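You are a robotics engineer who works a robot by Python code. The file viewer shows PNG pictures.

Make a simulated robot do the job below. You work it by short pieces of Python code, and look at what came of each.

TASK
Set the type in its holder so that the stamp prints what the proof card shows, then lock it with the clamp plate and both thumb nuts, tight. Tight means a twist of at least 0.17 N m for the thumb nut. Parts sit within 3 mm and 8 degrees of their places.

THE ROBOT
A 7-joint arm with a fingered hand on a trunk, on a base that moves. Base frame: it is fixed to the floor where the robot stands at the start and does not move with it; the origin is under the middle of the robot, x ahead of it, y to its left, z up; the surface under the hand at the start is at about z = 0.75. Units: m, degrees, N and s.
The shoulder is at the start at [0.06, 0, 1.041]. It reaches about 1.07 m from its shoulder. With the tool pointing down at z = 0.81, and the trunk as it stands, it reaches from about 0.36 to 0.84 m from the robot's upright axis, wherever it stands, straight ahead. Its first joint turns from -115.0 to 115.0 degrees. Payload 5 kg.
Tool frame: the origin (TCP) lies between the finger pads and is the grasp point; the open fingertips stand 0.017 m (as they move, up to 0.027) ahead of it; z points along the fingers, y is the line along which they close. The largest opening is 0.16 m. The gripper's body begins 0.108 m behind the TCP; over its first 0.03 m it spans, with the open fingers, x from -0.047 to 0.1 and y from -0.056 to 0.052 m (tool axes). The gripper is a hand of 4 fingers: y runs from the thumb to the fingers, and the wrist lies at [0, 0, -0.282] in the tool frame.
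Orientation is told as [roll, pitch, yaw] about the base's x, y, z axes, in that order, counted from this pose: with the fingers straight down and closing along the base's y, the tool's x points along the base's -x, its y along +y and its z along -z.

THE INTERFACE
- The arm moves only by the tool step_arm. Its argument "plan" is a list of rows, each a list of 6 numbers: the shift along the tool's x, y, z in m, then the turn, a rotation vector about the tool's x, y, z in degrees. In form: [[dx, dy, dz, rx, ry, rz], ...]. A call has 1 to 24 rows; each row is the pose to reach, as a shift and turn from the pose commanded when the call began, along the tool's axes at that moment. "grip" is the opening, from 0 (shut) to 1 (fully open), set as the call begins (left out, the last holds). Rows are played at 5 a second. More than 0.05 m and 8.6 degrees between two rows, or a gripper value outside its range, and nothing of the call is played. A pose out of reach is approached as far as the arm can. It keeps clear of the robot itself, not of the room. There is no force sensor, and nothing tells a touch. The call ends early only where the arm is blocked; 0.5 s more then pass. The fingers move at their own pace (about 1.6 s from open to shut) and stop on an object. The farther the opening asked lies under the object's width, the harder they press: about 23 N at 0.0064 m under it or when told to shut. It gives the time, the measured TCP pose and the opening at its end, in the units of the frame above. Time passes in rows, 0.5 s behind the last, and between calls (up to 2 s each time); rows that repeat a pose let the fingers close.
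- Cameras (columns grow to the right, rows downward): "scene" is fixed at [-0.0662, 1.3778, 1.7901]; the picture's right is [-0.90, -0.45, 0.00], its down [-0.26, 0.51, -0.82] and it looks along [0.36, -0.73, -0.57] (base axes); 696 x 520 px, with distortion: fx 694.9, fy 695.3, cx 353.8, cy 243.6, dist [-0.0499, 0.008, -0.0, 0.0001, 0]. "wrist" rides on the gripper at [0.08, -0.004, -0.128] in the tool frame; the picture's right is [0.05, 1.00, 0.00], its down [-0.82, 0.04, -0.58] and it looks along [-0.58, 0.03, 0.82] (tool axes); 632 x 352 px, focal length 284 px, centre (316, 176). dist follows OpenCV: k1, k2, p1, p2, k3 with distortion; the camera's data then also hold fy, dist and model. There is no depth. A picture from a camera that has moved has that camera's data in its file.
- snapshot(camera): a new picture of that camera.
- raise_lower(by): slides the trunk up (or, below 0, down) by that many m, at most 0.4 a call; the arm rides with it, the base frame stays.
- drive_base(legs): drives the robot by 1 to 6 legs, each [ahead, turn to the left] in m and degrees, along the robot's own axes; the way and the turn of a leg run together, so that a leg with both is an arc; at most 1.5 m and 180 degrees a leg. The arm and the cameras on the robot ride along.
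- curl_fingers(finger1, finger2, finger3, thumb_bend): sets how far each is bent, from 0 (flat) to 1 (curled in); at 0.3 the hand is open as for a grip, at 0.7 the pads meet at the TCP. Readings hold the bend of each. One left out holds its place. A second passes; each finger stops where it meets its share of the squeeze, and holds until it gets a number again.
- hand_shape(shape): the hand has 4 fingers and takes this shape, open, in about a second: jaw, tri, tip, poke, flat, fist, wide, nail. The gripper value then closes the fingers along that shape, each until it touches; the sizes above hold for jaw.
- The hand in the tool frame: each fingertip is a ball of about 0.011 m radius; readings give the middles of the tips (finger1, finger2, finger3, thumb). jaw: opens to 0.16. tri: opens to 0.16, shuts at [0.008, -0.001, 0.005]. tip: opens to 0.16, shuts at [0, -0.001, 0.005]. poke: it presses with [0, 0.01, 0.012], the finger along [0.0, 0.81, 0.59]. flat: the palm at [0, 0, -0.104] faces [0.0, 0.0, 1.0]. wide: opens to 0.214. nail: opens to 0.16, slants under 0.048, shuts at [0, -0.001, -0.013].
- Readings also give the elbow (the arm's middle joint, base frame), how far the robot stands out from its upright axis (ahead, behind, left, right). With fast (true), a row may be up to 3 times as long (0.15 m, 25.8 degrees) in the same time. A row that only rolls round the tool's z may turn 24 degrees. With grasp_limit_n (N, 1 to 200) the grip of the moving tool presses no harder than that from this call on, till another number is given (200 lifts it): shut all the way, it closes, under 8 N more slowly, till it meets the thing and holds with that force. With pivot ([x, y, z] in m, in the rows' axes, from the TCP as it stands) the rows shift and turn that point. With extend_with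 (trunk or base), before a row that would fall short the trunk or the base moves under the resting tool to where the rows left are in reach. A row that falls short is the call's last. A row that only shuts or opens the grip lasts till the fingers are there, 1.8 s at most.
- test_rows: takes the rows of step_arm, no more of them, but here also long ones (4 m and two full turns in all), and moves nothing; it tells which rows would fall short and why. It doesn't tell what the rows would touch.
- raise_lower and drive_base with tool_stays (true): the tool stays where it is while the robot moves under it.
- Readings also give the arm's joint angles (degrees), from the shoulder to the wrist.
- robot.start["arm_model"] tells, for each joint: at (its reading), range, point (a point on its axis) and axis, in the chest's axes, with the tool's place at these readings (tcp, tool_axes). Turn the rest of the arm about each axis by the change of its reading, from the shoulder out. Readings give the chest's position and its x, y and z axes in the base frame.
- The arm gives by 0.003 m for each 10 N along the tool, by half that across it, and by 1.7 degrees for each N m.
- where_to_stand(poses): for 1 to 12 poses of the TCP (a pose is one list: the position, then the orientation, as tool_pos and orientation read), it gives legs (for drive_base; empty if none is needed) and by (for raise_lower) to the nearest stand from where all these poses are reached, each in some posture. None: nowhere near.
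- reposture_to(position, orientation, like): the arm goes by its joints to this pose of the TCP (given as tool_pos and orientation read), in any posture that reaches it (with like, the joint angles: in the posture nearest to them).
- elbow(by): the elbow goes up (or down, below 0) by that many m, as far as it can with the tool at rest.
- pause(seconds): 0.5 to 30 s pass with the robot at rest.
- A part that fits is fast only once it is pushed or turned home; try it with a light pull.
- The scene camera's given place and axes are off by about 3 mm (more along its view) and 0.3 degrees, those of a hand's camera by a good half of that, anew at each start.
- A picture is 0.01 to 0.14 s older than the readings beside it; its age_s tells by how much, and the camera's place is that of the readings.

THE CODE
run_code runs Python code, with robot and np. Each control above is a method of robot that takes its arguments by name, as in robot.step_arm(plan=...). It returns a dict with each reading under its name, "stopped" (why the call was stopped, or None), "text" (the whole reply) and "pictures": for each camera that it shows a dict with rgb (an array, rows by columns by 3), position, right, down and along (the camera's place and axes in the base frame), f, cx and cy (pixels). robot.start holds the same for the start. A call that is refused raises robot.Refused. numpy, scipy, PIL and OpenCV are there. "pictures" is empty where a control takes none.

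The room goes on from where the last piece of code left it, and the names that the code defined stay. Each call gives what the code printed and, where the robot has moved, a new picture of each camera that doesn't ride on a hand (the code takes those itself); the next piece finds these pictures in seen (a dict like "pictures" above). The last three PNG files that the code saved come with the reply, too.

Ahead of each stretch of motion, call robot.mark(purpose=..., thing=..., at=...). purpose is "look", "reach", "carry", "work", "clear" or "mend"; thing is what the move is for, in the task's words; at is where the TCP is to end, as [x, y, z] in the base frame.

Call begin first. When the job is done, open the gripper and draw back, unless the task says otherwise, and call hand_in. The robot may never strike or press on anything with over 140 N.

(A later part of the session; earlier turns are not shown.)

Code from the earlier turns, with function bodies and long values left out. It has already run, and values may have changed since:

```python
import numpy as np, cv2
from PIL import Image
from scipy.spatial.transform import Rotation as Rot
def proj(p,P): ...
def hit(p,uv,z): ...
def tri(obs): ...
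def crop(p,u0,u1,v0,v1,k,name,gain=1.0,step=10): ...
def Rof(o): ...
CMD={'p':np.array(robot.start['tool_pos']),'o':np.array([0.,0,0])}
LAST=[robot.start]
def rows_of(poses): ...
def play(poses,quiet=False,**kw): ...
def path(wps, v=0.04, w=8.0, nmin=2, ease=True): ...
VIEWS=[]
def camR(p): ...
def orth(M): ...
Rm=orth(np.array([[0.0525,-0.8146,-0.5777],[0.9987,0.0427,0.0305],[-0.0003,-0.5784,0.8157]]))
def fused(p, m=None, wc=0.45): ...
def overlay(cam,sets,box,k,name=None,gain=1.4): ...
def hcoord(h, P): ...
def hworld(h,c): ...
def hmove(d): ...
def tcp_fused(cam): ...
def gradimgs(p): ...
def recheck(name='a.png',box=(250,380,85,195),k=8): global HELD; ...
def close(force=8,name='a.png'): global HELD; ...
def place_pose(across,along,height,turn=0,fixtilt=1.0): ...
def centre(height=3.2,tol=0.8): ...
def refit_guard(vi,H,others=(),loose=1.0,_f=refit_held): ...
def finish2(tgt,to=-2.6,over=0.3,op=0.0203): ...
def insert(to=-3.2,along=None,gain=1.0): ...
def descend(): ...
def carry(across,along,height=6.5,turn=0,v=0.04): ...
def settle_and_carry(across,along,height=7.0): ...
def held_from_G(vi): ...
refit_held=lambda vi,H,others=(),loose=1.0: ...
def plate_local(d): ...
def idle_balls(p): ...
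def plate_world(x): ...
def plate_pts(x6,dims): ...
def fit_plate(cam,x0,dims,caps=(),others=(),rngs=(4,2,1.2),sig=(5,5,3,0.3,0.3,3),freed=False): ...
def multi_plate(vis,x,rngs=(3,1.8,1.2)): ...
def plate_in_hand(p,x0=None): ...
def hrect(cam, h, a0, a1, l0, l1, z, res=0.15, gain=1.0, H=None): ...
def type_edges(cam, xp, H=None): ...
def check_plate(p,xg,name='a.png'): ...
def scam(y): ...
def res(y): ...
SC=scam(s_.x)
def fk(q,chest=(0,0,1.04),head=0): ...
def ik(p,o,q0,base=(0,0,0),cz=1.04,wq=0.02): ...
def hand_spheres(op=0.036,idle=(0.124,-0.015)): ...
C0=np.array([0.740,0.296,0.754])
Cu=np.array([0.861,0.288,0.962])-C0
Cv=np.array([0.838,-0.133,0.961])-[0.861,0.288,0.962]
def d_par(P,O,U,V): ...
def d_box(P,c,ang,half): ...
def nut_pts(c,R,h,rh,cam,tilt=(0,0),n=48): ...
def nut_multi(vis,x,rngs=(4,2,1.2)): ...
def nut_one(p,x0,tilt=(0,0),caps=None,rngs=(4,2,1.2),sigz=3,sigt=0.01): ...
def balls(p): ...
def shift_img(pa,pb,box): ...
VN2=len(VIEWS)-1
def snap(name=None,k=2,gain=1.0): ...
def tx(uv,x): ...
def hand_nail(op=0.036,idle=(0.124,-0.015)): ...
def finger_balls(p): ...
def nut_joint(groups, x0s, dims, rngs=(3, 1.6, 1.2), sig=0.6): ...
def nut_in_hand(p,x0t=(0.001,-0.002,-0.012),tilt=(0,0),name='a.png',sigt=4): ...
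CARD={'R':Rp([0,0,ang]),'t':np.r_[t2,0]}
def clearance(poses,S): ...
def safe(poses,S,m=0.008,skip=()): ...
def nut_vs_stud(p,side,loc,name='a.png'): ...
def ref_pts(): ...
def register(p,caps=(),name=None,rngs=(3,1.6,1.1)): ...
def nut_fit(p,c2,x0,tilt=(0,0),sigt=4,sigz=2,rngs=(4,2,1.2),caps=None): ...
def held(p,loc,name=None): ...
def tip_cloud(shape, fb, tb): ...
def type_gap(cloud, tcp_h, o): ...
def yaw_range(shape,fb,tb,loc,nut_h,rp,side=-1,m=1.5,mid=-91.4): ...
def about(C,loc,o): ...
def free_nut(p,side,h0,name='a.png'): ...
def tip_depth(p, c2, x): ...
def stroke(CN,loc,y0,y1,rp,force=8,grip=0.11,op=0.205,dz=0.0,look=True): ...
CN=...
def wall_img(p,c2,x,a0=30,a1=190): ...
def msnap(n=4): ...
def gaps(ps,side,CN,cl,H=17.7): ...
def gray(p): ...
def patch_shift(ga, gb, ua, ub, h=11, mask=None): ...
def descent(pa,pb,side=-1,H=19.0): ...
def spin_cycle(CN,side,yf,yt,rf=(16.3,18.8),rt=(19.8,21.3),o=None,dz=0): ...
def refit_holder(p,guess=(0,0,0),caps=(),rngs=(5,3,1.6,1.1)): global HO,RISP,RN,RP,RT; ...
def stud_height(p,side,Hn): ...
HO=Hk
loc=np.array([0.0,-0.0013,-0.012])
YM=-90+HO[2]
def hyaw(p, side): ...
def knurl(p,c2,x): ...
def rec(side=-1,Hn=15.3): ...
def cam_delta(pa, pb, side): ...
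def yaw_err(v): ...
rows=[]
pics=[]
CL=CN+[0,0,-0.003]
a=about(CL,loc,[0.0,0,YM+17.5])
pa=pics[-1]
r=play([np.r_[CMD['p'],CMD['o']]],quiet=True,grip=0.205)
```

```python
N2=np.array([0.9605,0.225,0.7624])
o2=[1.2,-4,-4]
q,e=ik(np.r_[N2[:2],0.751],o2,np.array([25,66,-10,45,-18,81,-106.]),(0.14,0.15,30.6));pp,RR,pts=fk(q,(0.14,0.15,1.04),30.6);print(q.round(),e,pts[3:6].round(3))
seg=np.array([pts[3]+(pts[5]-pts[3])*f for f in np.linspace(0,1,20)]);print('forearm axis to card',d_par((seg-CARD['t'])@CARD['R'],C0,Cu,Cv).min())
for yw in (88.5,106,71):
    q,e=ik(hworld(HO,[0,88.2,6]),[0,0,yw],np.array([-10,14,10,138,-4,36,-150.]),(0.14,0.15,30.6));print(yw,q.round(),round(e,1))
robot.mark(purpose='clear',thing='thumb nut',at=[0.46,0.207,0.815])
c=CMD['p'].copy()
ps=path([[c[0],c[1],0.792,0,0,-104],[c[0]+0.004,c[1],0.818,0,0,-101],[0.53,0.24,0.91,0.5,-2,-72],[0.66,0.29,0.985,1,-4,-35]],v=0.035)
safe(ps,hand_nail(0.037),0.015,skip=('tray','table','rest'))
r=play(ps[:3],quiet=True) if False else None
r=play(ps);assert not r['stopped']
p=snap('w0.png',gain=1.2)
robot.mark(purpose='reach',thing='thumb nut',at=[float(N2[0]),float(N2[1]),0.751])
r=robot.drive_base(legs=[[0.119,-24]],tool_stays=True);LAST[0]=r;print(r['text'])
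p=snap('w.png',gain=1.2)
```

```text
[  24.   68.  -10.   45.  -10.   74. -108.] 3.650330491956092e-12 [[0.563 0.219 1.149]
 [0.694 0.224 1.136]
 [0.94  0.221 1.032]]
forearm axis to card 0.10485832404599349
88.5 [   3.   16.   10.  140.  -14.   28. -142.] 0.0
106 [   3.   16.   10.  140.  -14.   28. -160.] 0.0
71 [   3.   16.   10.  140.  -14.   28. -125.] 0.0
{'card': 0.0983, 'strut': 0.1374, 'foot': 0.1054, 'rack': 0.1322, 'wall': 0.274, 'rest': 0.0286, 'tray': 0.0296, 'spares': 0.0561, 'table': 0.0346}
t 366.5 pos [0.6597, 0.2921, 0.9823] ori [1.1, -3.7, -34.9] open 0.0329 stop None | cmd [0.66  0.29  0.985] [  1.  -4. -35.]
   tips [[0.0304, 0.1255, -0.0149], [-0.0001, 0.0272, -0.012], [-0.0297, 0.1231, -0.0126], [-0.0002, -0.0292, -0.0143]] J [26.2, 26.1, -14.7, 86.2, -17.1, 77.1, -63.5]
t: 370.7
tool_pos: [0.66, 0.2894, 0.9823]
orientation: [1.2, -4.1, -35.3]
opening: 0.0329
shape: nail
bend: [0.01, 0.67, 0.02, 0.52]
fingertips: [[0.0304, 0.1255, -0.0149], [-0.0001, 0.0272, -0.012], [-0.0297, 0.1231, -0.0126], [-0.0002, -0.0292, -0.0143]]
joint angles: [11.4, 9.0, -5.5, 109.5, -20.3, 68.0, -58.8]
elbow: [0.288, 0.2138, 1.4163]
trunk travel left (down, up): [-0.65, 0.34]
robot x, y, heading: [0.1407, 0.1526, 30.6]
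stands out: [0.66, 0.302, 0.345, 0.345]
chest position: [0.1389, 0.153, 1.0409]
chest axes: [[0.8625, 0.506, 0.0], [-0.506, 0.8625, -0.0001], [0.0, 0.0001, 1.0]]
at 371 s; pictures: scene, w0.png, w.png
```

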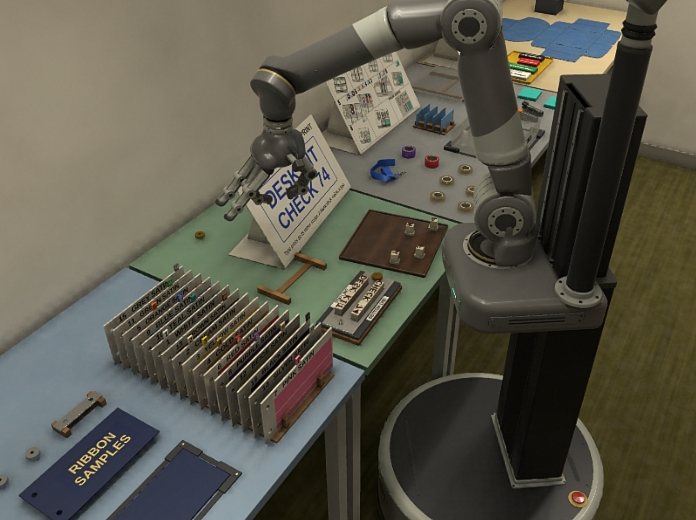

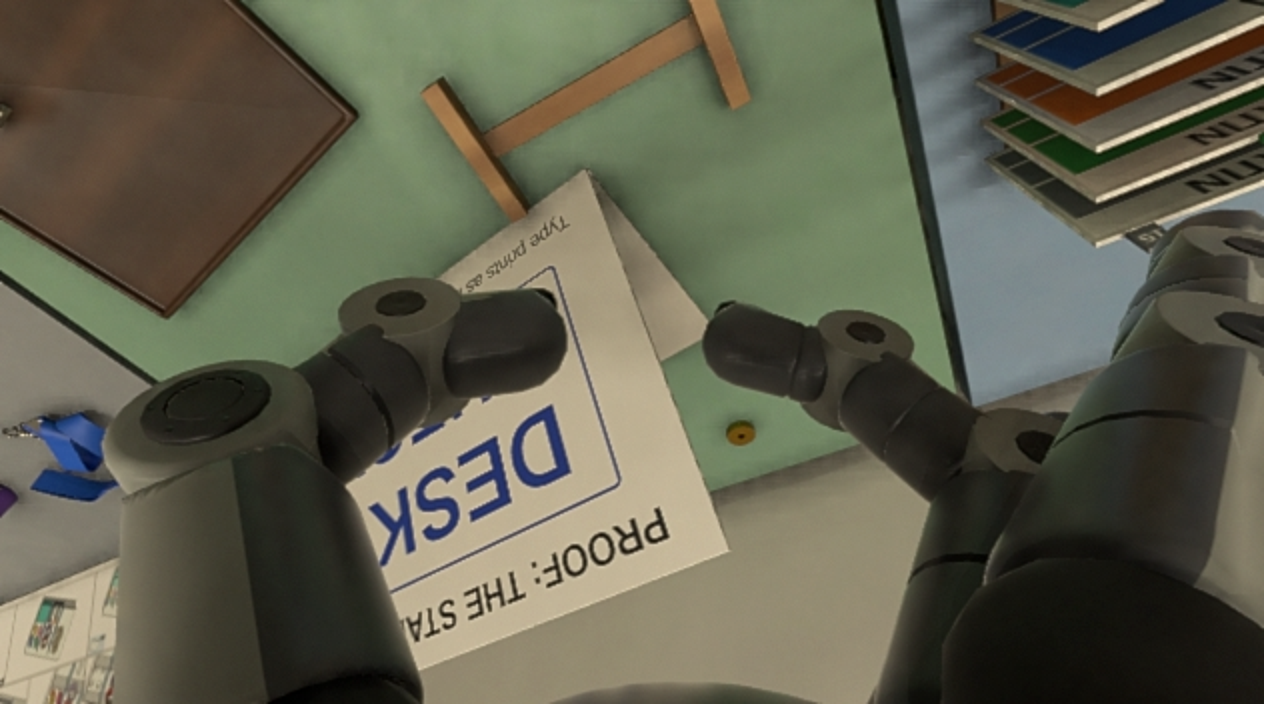

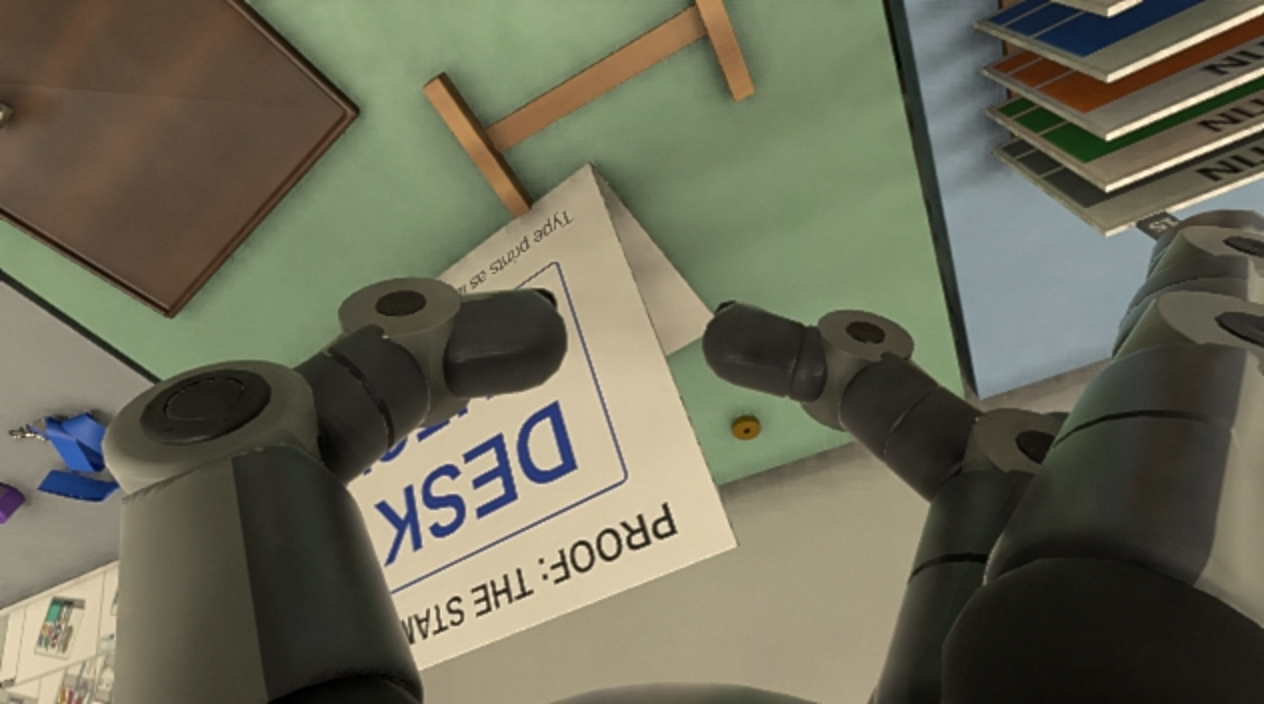

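```python
cam=fused(VIEWS[-1]);VB=len(VIEWS)-1
print('nut2',hit(cam,(373.6,214.6),0.7624),tri([(cam,(373.6,214.6)),(fused(VIEWS[VN2]),(461.5,261))]))
print('card bl',hit(cam,(295.5,81.7),0.754),'tl',tri([(cam,(368.5,272.5)),(SC,(233.7,185.3))]))
print('edge',hit(cam,np.array([(362,243),(420,224.5),(487,198)]),0.7515).round(3))
crop(VIEWS[-1],340,520,170,290,6,'a.png',gain=1.5)
off=Rof(o2)@np.array([0,-0.0015,-0.010])
hov=np.r_[N2[:2]-off[:2],0.778,o2]
ps=path([[0.80,0.278,1.005,1.2,-4,-14],[0.925,0.245,0.975,1.2,-4,-5],np.r_[hov[:2],0.88,o2],hov],v=0.035)
print(len(ps),clearance(ps,hand_nail(0.037)))
print(robot.test_rows(plan=rows_of(ps)+rows_of([hov-[0,0,0.028,0,0,0]]))['text'])
```

```text
nut2 [0.95908983 0.22706132 0.7624    ] (array([0.95837633, 0.22755345, 0.76397003]), [array([0.2, 0.3]), array([-0.7, -0.4])])
card bl [0.68971497 0.24565914 0.754     ] tl (array([0.80920137, 0.25245835, 0.96165353]), [array([-0. , -0.2]), array([ 0. , -0.1])])
edge [[1.035 0.168 0.752]
 [1.045 0.286 0.751]
 [1.043 0.409 0.752]]
16 {'card': (0.0379, 4, [0.0, -0.032, -0.008]), 'strut': (0.0725, 15, [0.085, -0.012, -0.121]), 'foot': (0.0946, 15, [0.0, -0.055, -0.016]), 'rack': (0.1369, 0, [0.03, 0.124, -0.015]), 'wall': (0.0276, 15, [-0.03, 0.087, -0.065]), 'rest': (0.199, 15, [0.085, -0.012, -0.121]), 'tray': (0.2404, 0, [0.0, -0.055, -0.016]), 'spares': (0.273, 0, [0.0, -0.055, -0.016]), 'table': (0.0203, 15, [0.0, -0.032, -0.008])}
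every row is in reach
fingertips at the last pose, as now bent (base frame): [[0.94, 0.35, 0.765], [0.963, 0.25, 0.762], [1.0, 0.344, 0.767], [0.958, 0.194, 0.763]]
at 371 s; pictures: scene, a.png
```

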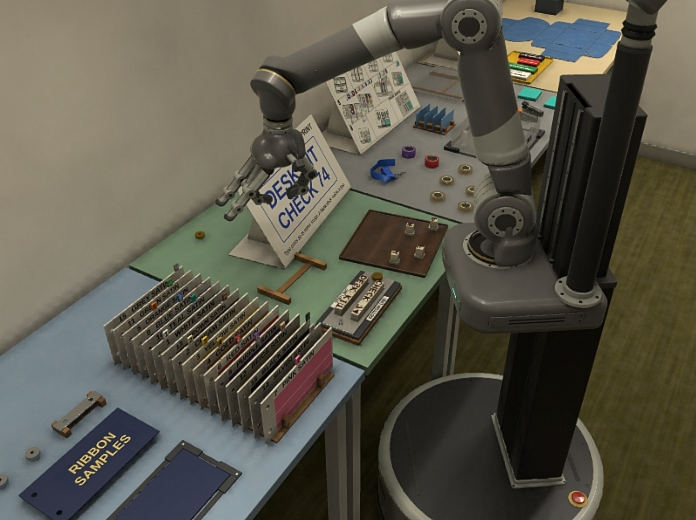

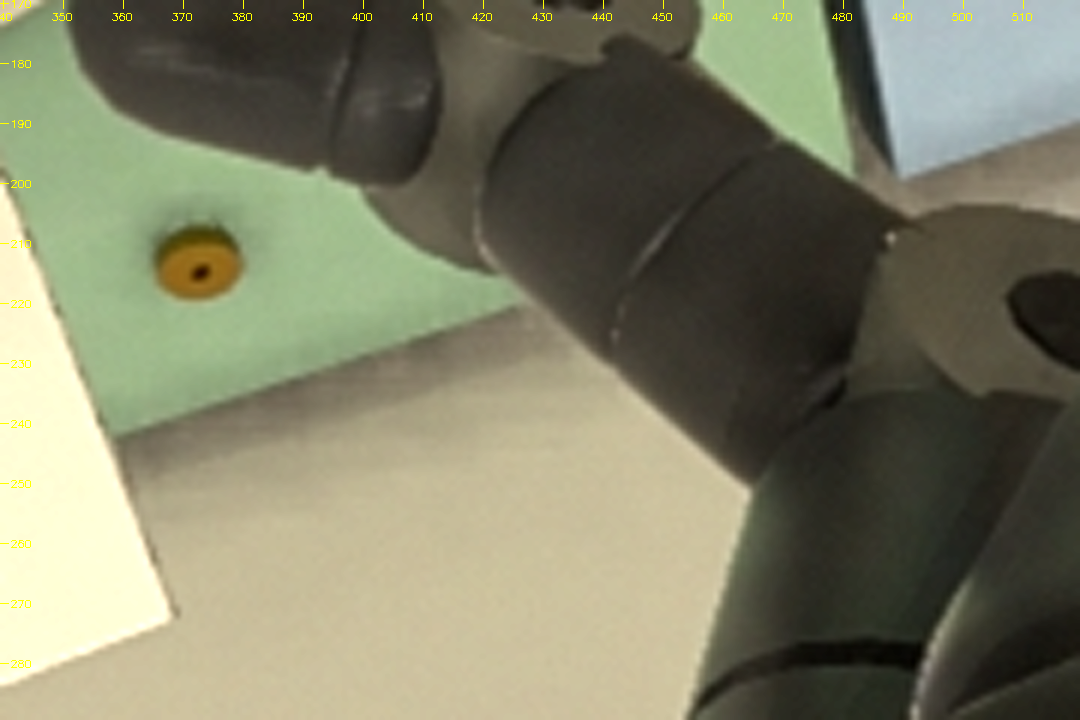

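```python
N2=np.array([0.9592,0.2265,0.7624]);hov=np.r_[N2[:2]-off[:2],0.776,o2]
ps=path([[0.80,0.278,1.005,1.2,-4,-14],[0.925,0.245,0.975,1.2,-4,-5],np.r_[hov[:2],0.88,o2],hov],v=0.035)
r=play(safe(ps,hand_nail(0.037),0.015),grip=0.228);assert not r['stopped']
p=snap('w.png',gain=1.4)
cam=fused(p)
def find_nut(p,guess):
    cam=fused(p);u0,v0=proj(cam,guess);rgb=p['rgb'].astype(float)
    m=((rgb[...,0]>1.15*rgb[...,1])&(rgb[...,2]<0.5*rgb[...,1])&(rgb[...,0]>60)).astype(np.uint8)
    n,lab,st,ce=cv2.connectedComponentsWithStats(cv2.morphologyEx(m,cv2.MORPH_CLOSE,np.ones((13,13),np.uint8)));k=1+np.argmin([np.hypot(*(c_-[u0,v0]))+(1e3 if s_[4]<200 else 0) for c_,s_ in zip(ce[1:],st[1:])])
    x,uv=nut_one(p,hit(cam,ce[k],guess[2])*1e3,sigz=1.0,rngs=(5,2.5,1.2));tc,Rt=tcp_fused(cam)
    print('nut',x[:3].round(1),len(uv),'tcp',(tc*1e3).round(1),'top in tool',(Rt.T@(x[:3]-tc*1e3)).round(1))
    overlay(cam,[(uv,(255,0,0))],(240,400,100,210),6,'a.png',gain=1.6);return x,tc,Rt
x,tc,Rt=find_nut(p,N2)
```

```text
{'card': 0.0369, 'strut': 0.0716, 'foot': 0.0928, 'rack': 0.1369, 'wall': 0.029, 'rest': 0.1967, 'tray': 0.2404, 'spares': 0.273, 'table': 0.0183}
t 374.4 pos [0.96, 0.2253, 0.7737] ori [1.6, -4.3, -4.3] open 0.0356 stop None | cmd [0.96   0.2282 0.776 ] [ 1.2 -4.  -4. ]
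   tips [[0.0304, 0.1255, -0.0149], [0.0004, 0.029, -0.0124], [-0.0297, 0.1231, -0.0126], [-0.0005, -0.0306, -0.0143]] J [27.7, 65.6, 0.1, 46.1, -20.1, 75.3, -104.4]
nut [961.1 223.3 762.6] 88 tcp [960.1 225.6 774.2] top in tool [-0.3 -2.6 11.6]
at 374 s; pictures: scene, w.png, a.png
```

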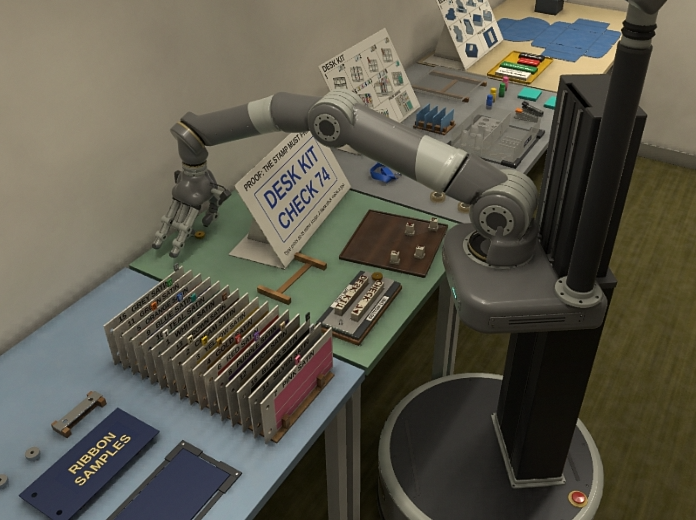

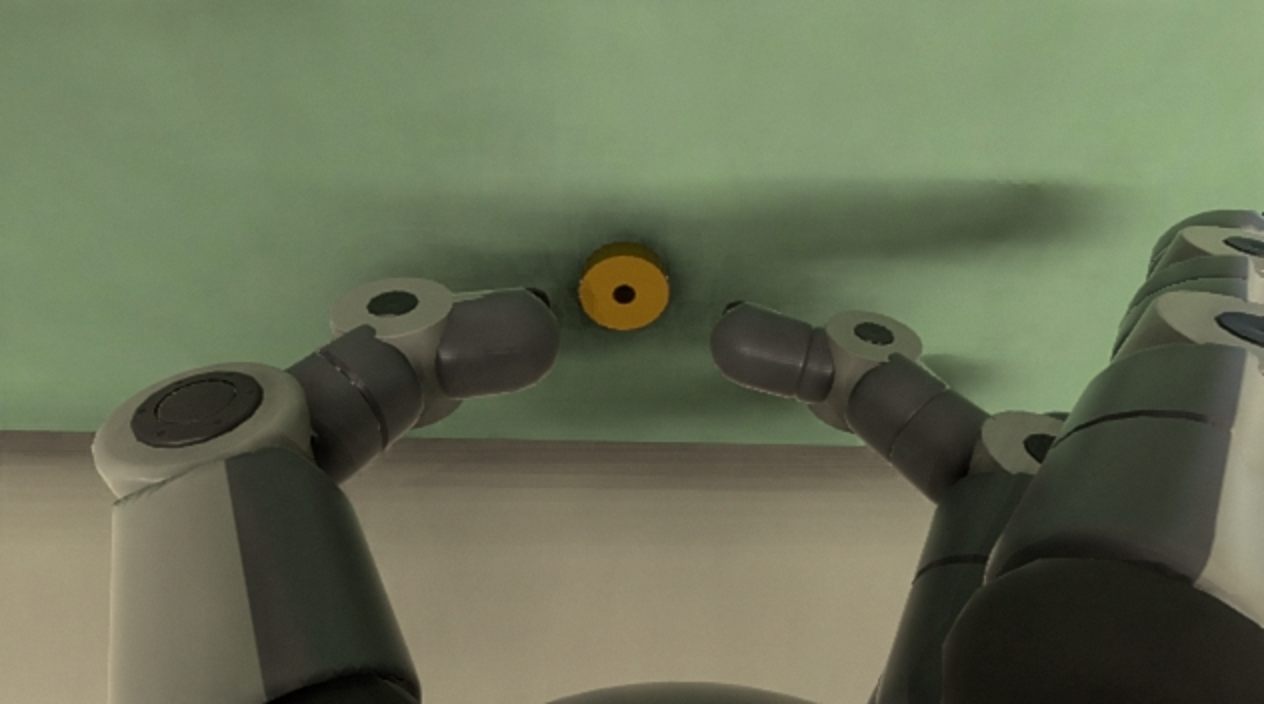

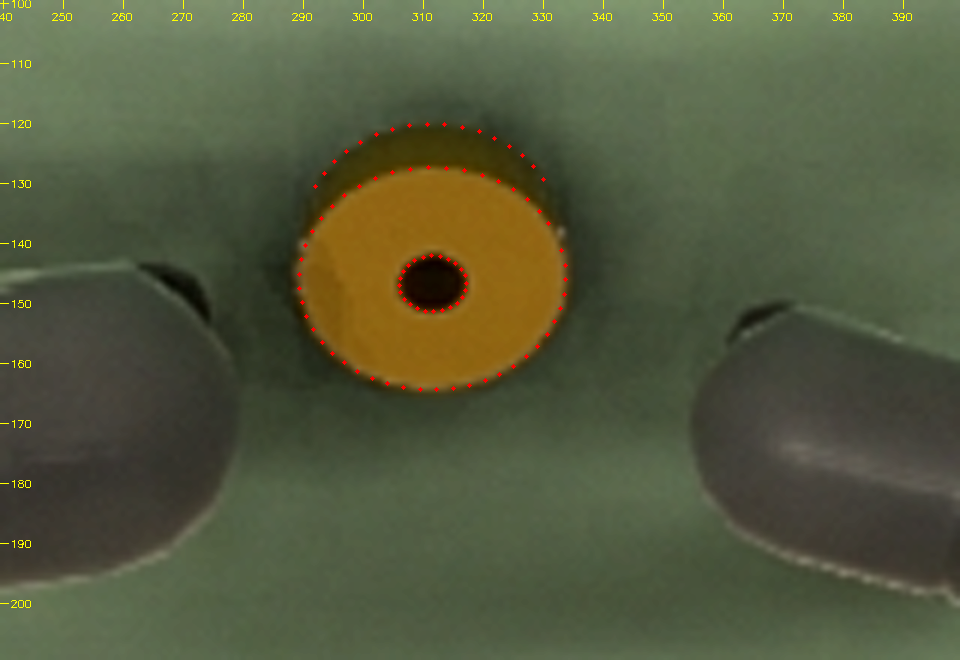

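```python
o2=[0.8,-4,-4];locT=np.array([0.4,-0.8,-12.0])
want=(x[:3]-Rof(o2)@locT)*1e-3;print(want)
tgt=np.r_[want[:2]-[0.0,-0.0016],0.7533,o2]
r=play(safe(path([tgt],v=0.008),hand_nail(0.037),0.015,skip=('table',)));assert not r['stopped']
pa=VIEWS[-1];p=snap('w.png',gain=1.4)
x,tc,Rt=find_nut(p,x[:3]*1e-3)
print('thumb shift px',shift_img(pa,p,(180,215,142,162)),'finger',shift_img(pa,p,(422,450,158,176)))
```

```text
[0.96242656 0.22414197 0.75067153]
{'card': 0.0566, 'strut': 0.0647, 'foot': 0.0878, 'rack': 0.1413, 'wall': 0.0263, 'rest': 0.1867, 'tray': 0.2669, 'spares': 0.3796, 'table': -0.0042}
t 376.2 pos [0.9616, 0.225, 0.7535] ori [0.9, -4.1, -4.2] open 0.0356 stop None | cmd [0.9624 0.2257 0.7533] [ 0.8 -4.  -4. ]
   tips [[0.0304, 0.1255, -0.0149], [0.0004, 0.029, -0.0124], [-0.0297, 0.1231, -0.0126], [-0.0005, -0.0306, -0.0143]] J [27.5, 68.3, -0.1, 44.2, -20.4, 74.7, -103.9]
nut [960.  224.  763.4] 88 tcp [961.4 225.  753.1] top in tool [  0.6  -0.9 -10.3]
thumb shift px [ 0.03 -0.08] finger [ 0.   -0.11]
at 376 s; pictures: scene, w.png, a.png
```

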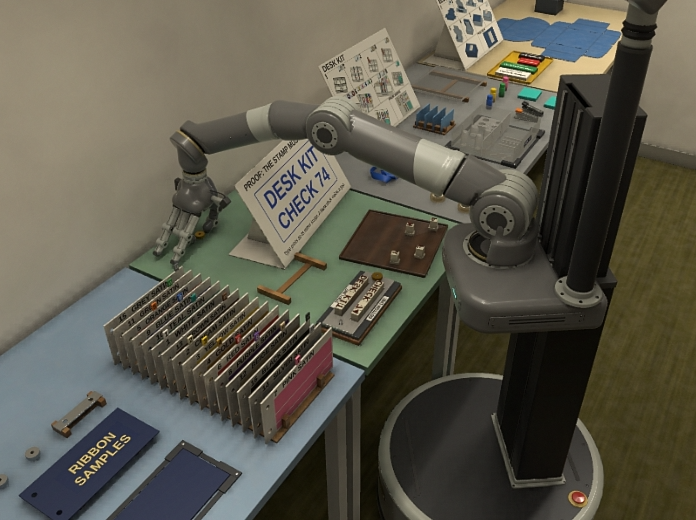

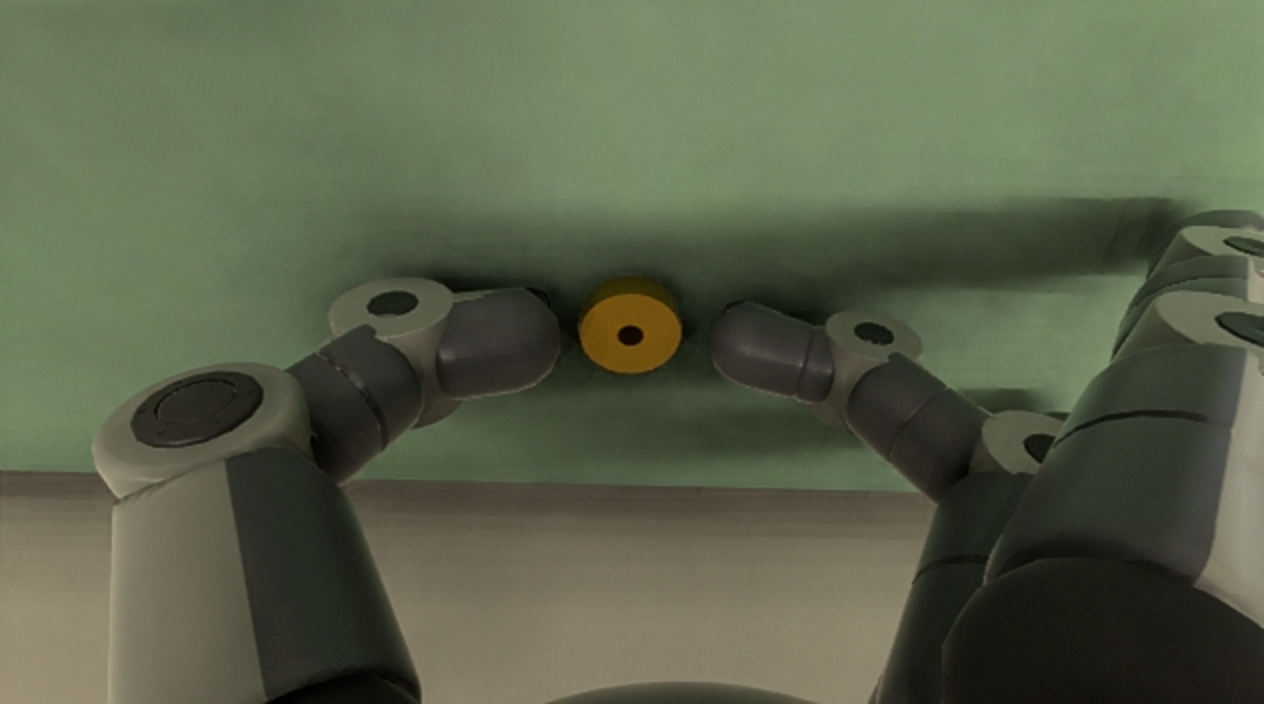

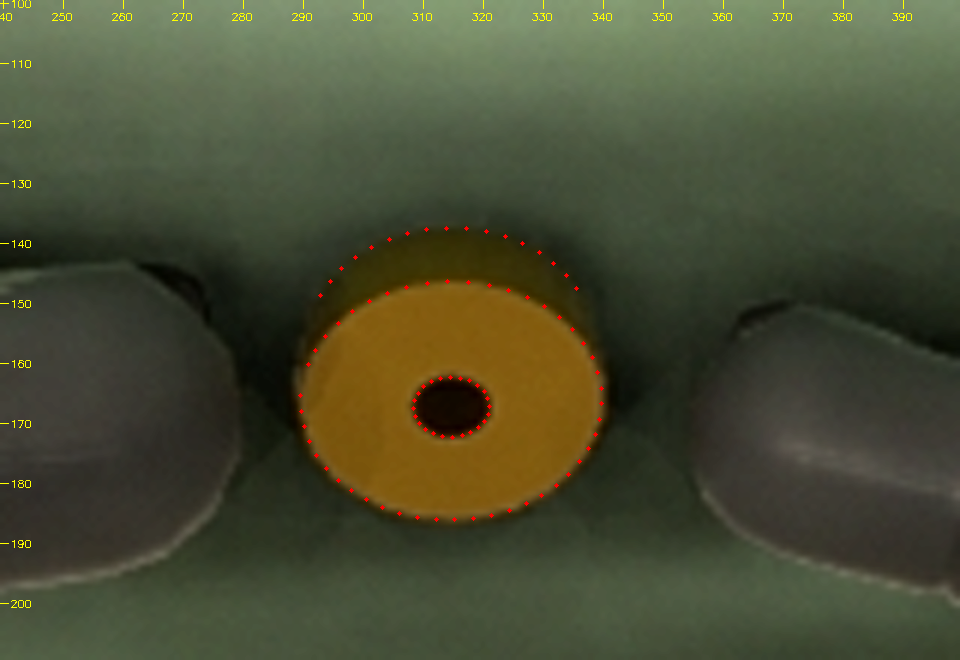

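```python
g=np.r_[CMD['p']+[0,-0.0002,-0.0025],CMD['o']]
r=play([g],quiet=True)
r=play([g],grip=0.0,grasp_limit_n=5)
p0=snap()
robot.mark(purpose='carry',thing='thumb nut',at=[float(v) for v in hworld(HO,[0.2,88.2,8])])
r=play([g+[-0.0005*k,0,0.008*k,0,0,0] for k in (1,2,3)])
p=snap('w.png',gain=1.4)
x,loc=nut_in_hand(p,(0.0006,-0.0015,-0.012),name=None)
Image.fromarray(np.vstack([crop(q,240,400,120,210,6,None,gain=1.8) for q in (p0,p)])).save('a.png')
```

```text
t 378.4 pos [0.9608, 0.2239, 0.7512] ori [1.0, -4.1, -4.3] open 0.0203 stop None | cmd [0.9624 0.2255 0.7508] [ 0.8 -4.  -4. ]
   tips [[0.0297, 0.1176, -0.0082], [-0.0002, 0.0194, -0.012], [-0.0296, 0.113, -0.0052], [0.0003, -0.0243, -0.0133]] J [27.7, 68.4, 0.0, 44.3, -20.1, 74.4, -103.9]
t 379.4 pos [0.9606, 0.2215, 0.7731] ori [1.0, -4.1, -4.3] open 0.0197 stop None | cmd [0.9609 0.2255 0.7748] [ 0.8 -4.  -4. ]
   tips [[0.0299, 0.1005, 0.0001], [-0.0002, 0.0194, -0.012], [-0.0305, 0.106, -0.0001], [0.0003, -0.0243, -0.0133]] J [27.6, 66.1, -0.2, 45.3, -20.7, 75.9, -104.5]
nut [959.3 220.5 786.3   1.3   0.6] holder [501.6 -61.7  14.8] in tool [  0.4  -1.1 -13. ] 74
at 379 s; pictures: scene, w.png, a.png
```

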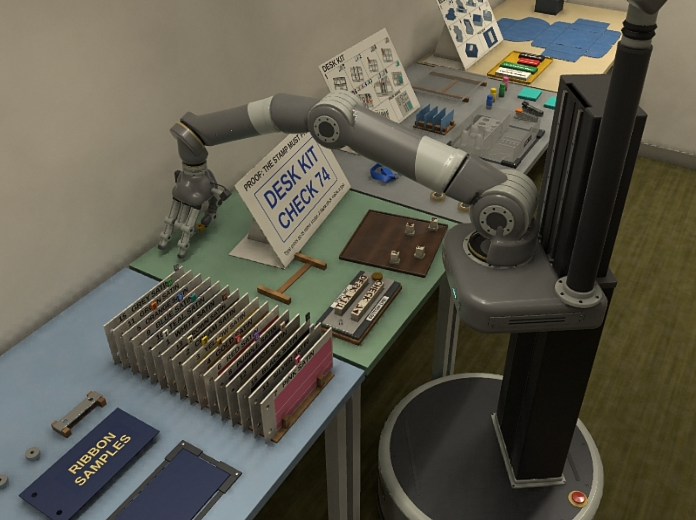

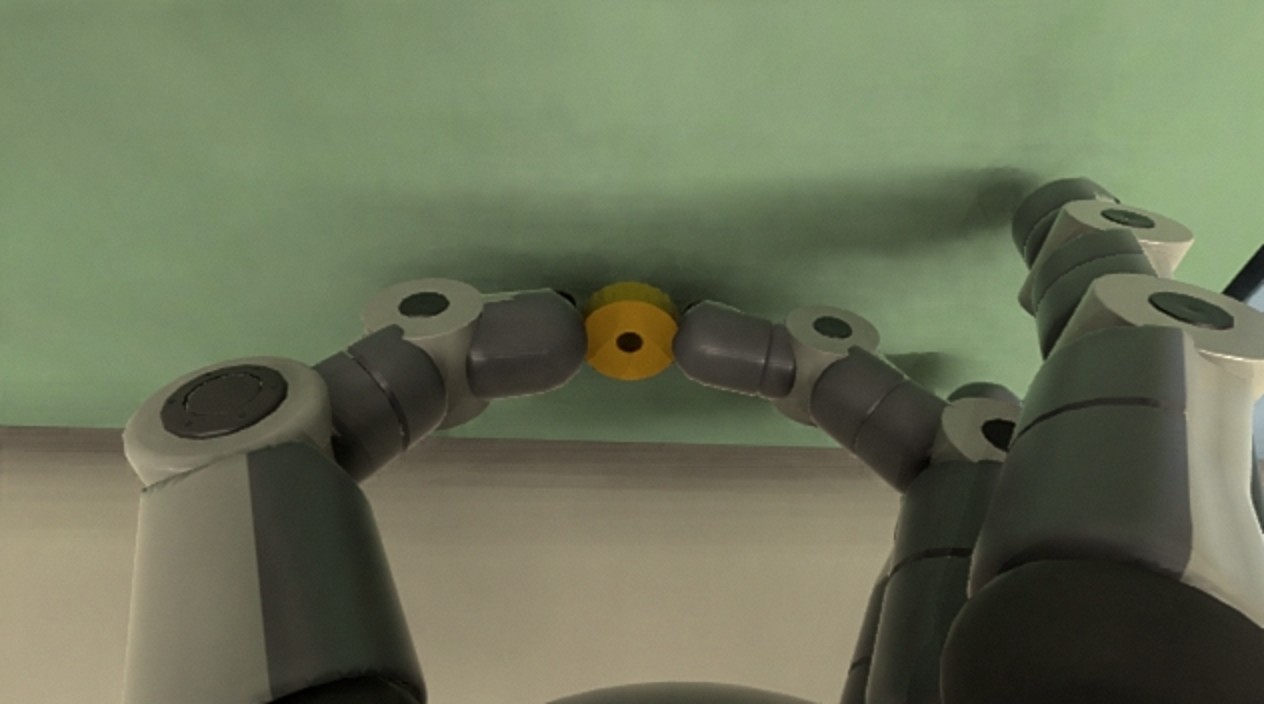

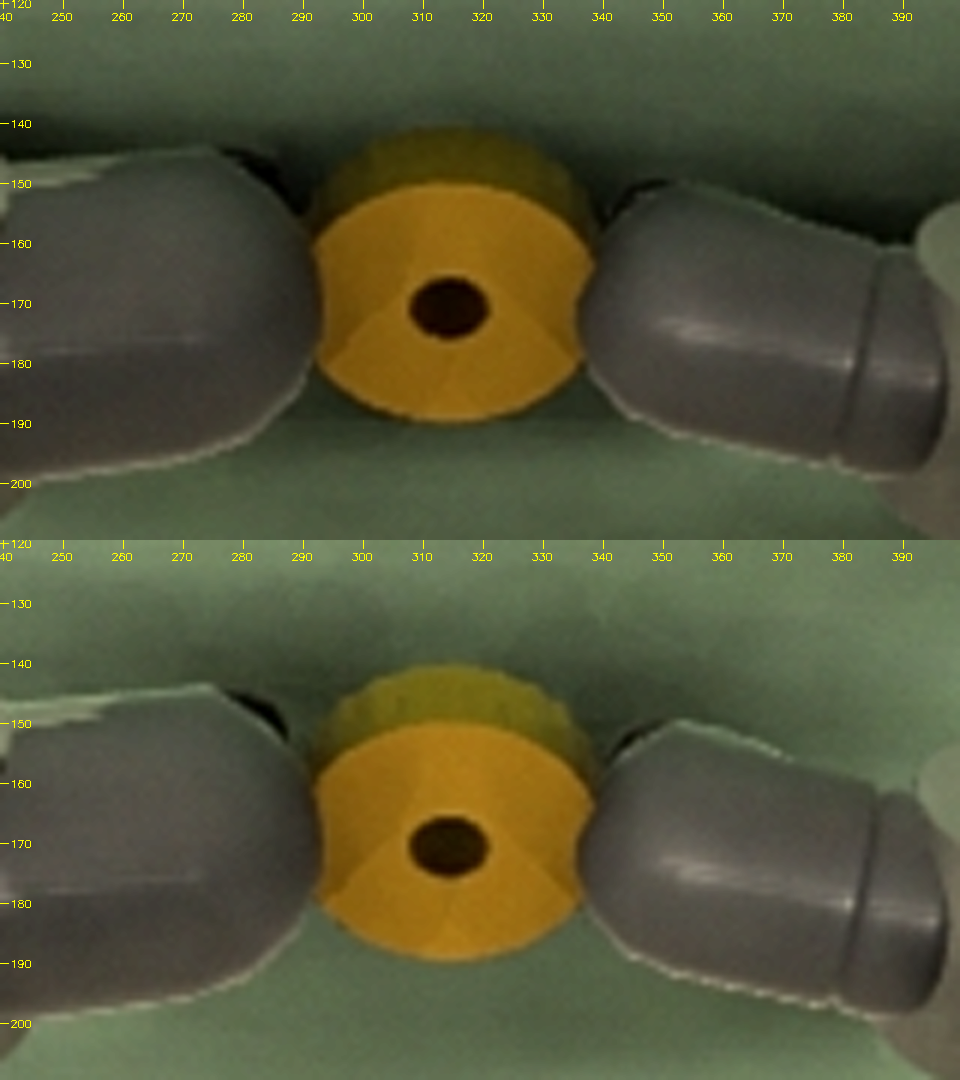

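```python
loc=np.array([0.0004,-0.0012,-0.0125]);YP=90+HO[2]
o3=[0,-4,YP+18.5];SP=hworld(HO,[0.2,88.2,0])
tgt=np.r_[SP[:2]-(Rof(o3)@loc)[:2],0.807,o3]
ps=path([[0.956,0.232,0.89,0.8,-4,-3],[0.925,0.25,0.985,0.8,-4,4],[0.80,0.29,1.012,0.6,-4,24],[0.62,0.35,0.96,0.3,-4,66],[0.495,0.379,0.865,0,-4,100],tgt],v=0.035,w=7.5)
print(len(ps));safe(ps,hand_nail(0.02,(0.10,0.002)),0.018)
tr=robot.test_rows(plan=rows_of(ps[1::2]+[tgt,tgt-[0,0,0.03,0,0,0]]));print(tr['text'])
assert 'every row is in reach' in tr['text']
r=play(ps[:24] if len(ps)<=24 else ps);assert not r['stopped']
p=snap('w.png',gain=1.1)
```

```text
25
{'card': 0.0355, 'strut': 0.0769, 'foot': 0.1009, 'rack': 0.0559, 'wall': 0.028, 'rest': 0.1055, 'tray': 0.168, 'spares': 0.1856, 'table': 0.0254}
every row is in reach
fingertips at the last pose, as now bent (base frame): [[0.374, 0.328, 0.771], [0.444, 0.379, 0.787], [0.352, 0.384, 0.777], [0.485, 0.391, 0.789]]
t 385.3 pos [0.4622, 0.3875, 0.8059] ori [-0.3, -4.2, 106.5] open 0.0197 stop None | cmd [0.4606 0.3848 0.807 ] [  0.  -4. 107.]
   tips [[0.0299, 0.1005, 0.0001], [-0.0002, 0.0194, -0.012], [-0.0305, 0.106, -0.0001], [0.0003, -0.0243, -0.0133]] J [18.9, 11.5, 23.3, 141.1, -9.2, 31.0, -169.0]
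at 385 s; pictures: scene, w.png
```

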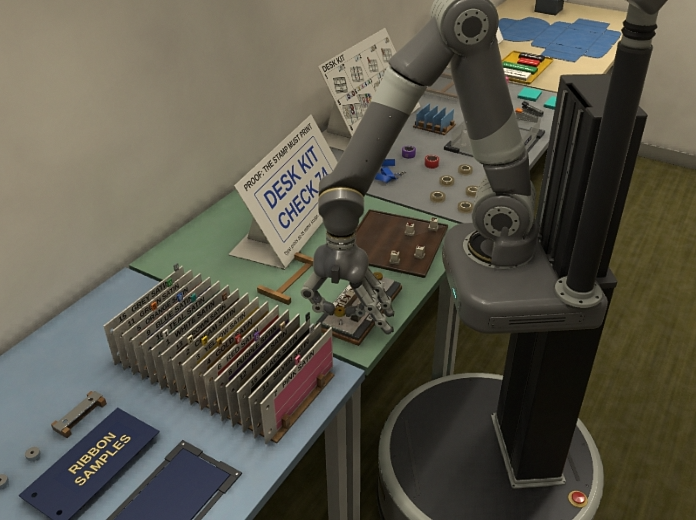

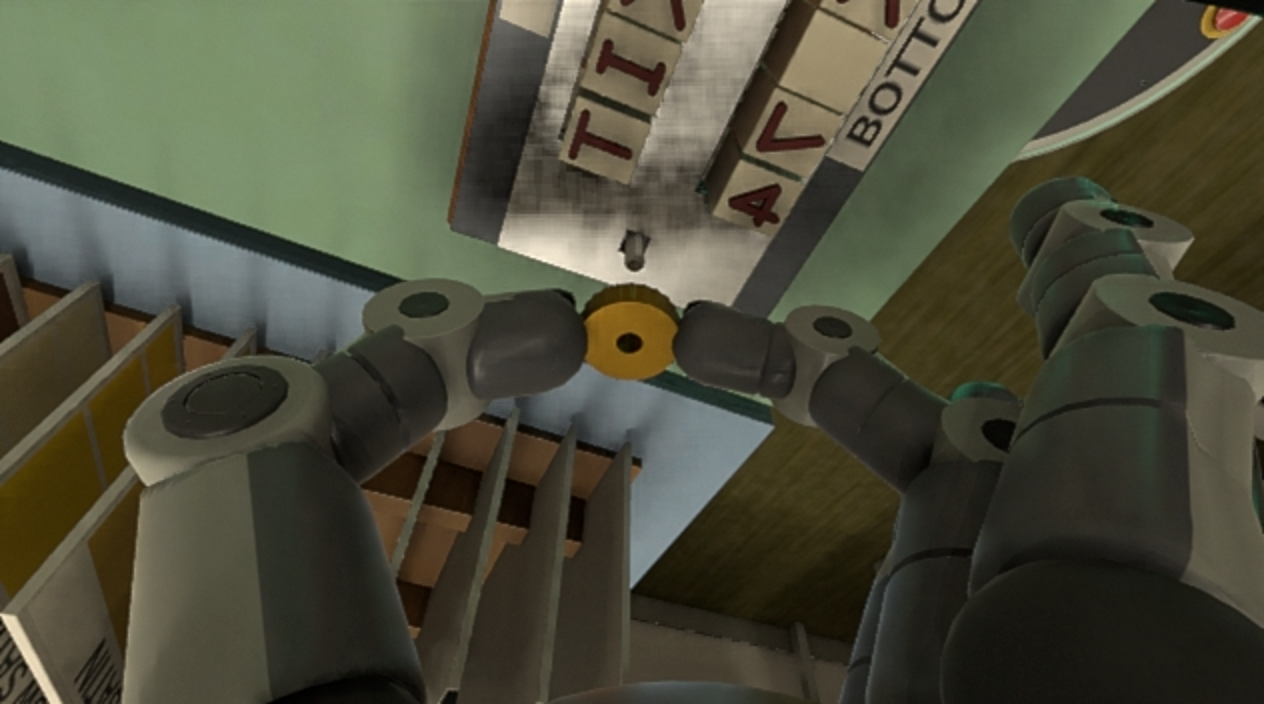

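```python
p=msnap();VS2=len(VIEWS)-1
print(hyaw(p,1).round(2))
x,c2=held(p,loc,'b.png')
st=[hworld(HO,[0.2+2.95*np.cos(a),88.2+2.95*np.sin(a),h]) for a in np.arange(0,6.28,0.4) for h in (4.2,15.3)]
overlay(c2,[(proj(c2,np.array(st)),(255,0,0))],(295,340,105,147),22,'a.png',gain=1.1);
```

```text
[ 0.58 -0.06  0.86  0.06]
reg [ 0.7 -0.1  1. ] 142 | nut [-0.2  92.95 45.26] tilt [-0.4  0.6] | tcp [-1.29 92.95 33.28] loc [ -0.5  -1.1 -12. ]
at 385 s; pictures: b.png, a.png
```

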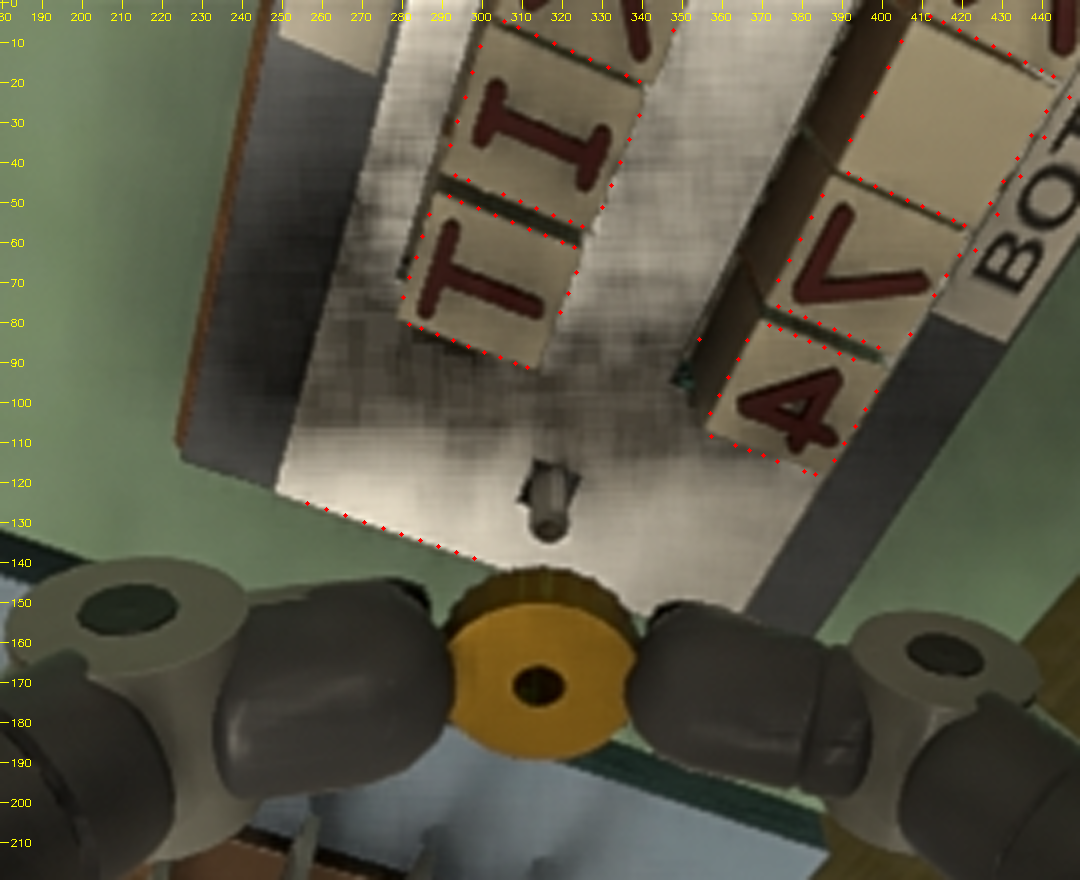

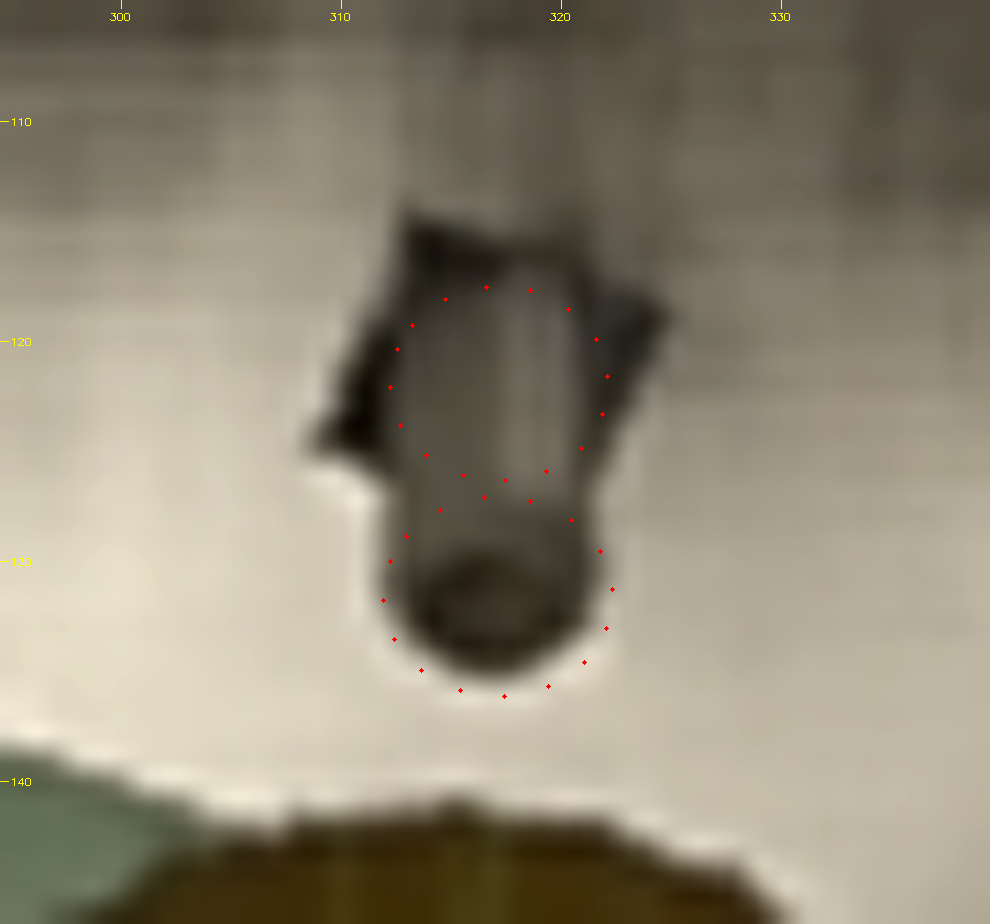

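```python
print(hcoord(HO,hit(c2,(316.8,132.2),0.7868)).round(2))
loc=np.array([0.0,-0.0011,-0.0125])
ps=path([np.r_[CMD['p']+hmove([0.5,-3.0,-16]),0,-4,YP+17]],v=0.006)
r=play(safe(ps,hand_nail(0.02,(0.10,0.002)),0.008))
p=msnap();x,c2=held(p,loc,'a.png');tc,Rt=tcp_fused(c2);print('by loc',hcoord(HO,tc+Rt@loc).round(2))
```

```text
[ 0.26 88.59 15.3 ]
{'card': 0.2144, 'strut': 0.2922, 'foot': 0.2144, 'rack': 0.0566, 'wall': 0.4874, 'rest': 0.0937, 'tray': 0.1647, 'spares': 0.1817, 'table': 0.0234}
t 386.7 pos [0.4625, 0.3828, 0.7893] ori [-0.1, -4.2, 105.1] open 0.0197 stop None | cmd [0.461  0.3818 0.791 ] [  0.   -4.  105.5]
   tips [[0.0299, 0.1005, 0.0001], [-0.0002, 0.0194, -0.012], [-0.0305, 0.106, -0.0001], [0.0003, -0.0243, -0.0133]] J [18.3, 14.1, 21.9, 141.8, -10.0, 27.4, -165.9]
reg [-0.1 -0.2  1. ] 133 | nut [ 0.82 87.77 28.53] tilt [-0.6  0.4] | tcp [-0.28 87.73 16.71] loc [ -0.6  -1.1 -11.8]
by loc [ 1.02 87.16 29.17]
at 387 s; pictures: scene, a.png
```

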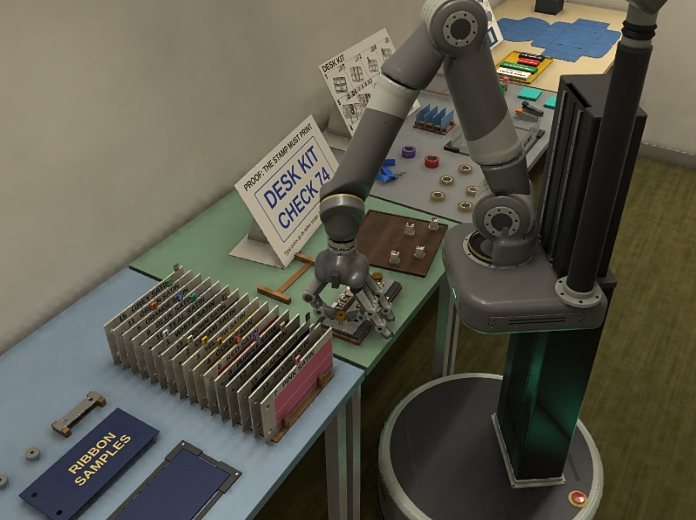

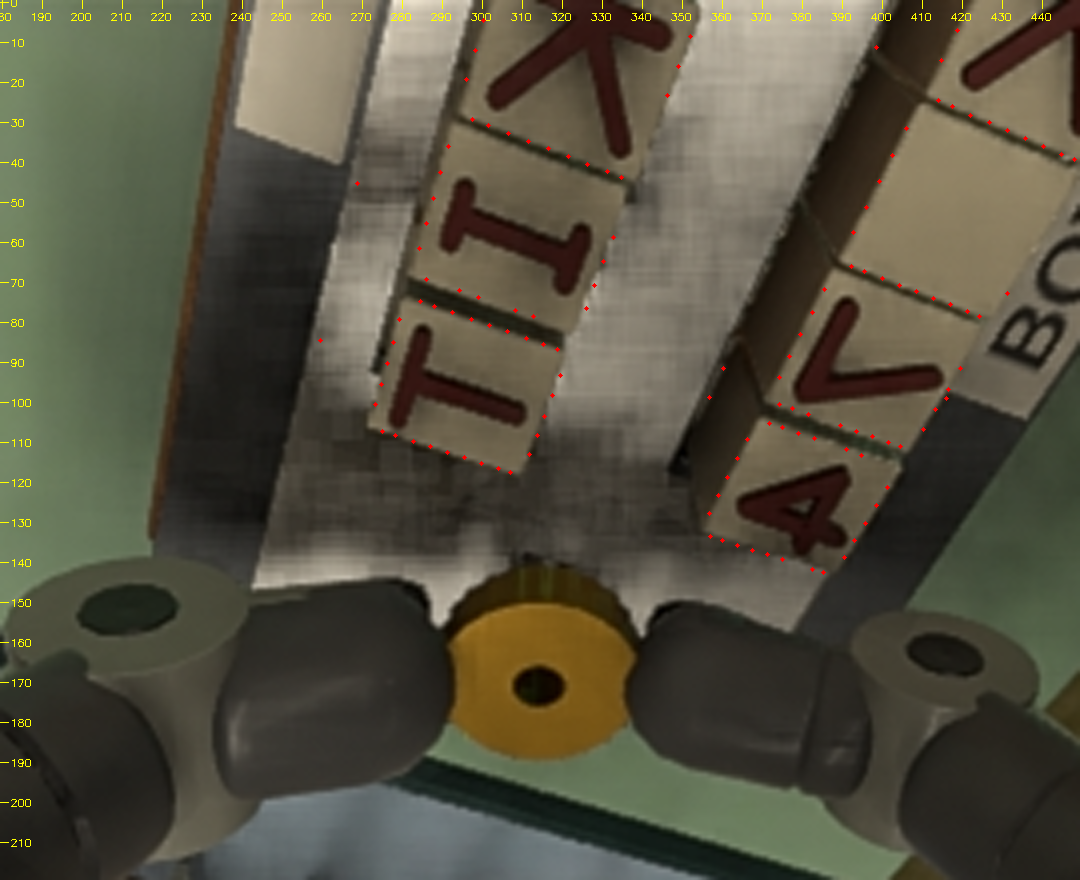

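```python
pa=VIEWS[-1];o=CMD['o'].copy()
r=play(path([np.r_[CMD['p']+hmove([-0.45,0.55,-1.3]),o],np.r_[CMD['p']+hmove([-0.45,0.55,-4.5]),o]],v=0.002))
p=msnap();x,c2=held(p,loc,None);tc,Rt=tcp_fused(c2);print('by loc',hcoord(HO,tc+Rt@loc).round(2));crop(p,240,400,110,210,6,'a.png',gain=2.0)
print('nut shift px',shift_img(pa,p,(298,330,152,180)))
```

```text
t 387.8 pos [0.4633, 0.3819, 0.7846] ori [-0.2, -4.2, 105.1] open 0.0197 stop None | cmd [0.4606 0.3823 0.7865] [  0.   -4.  105.5]
   tips [[0.0299, 0.1005, 0.0001], [-0.0002, 0.0194, -0.012], [-0.0305, 0.106, -0.0001], [0.0003, -0.0243, -0.0133]] J [20.3, 15.0, 23.9, 141.8, -12.0, 26.6, -163.7]
reg [-0.1  0.2 -0.4] 113 | nut [ 1.88 86.3  26.18] tilt [5.8 2.9] | tcp [ 0.64 86.86 13.43] loc [ -0.   -1.1 -12.8]
by loc [ 1.92 86.28 25.9 ]
nut shift px [ 0.19 -0.01]
at 388 s; pictures: scene, a.png
```

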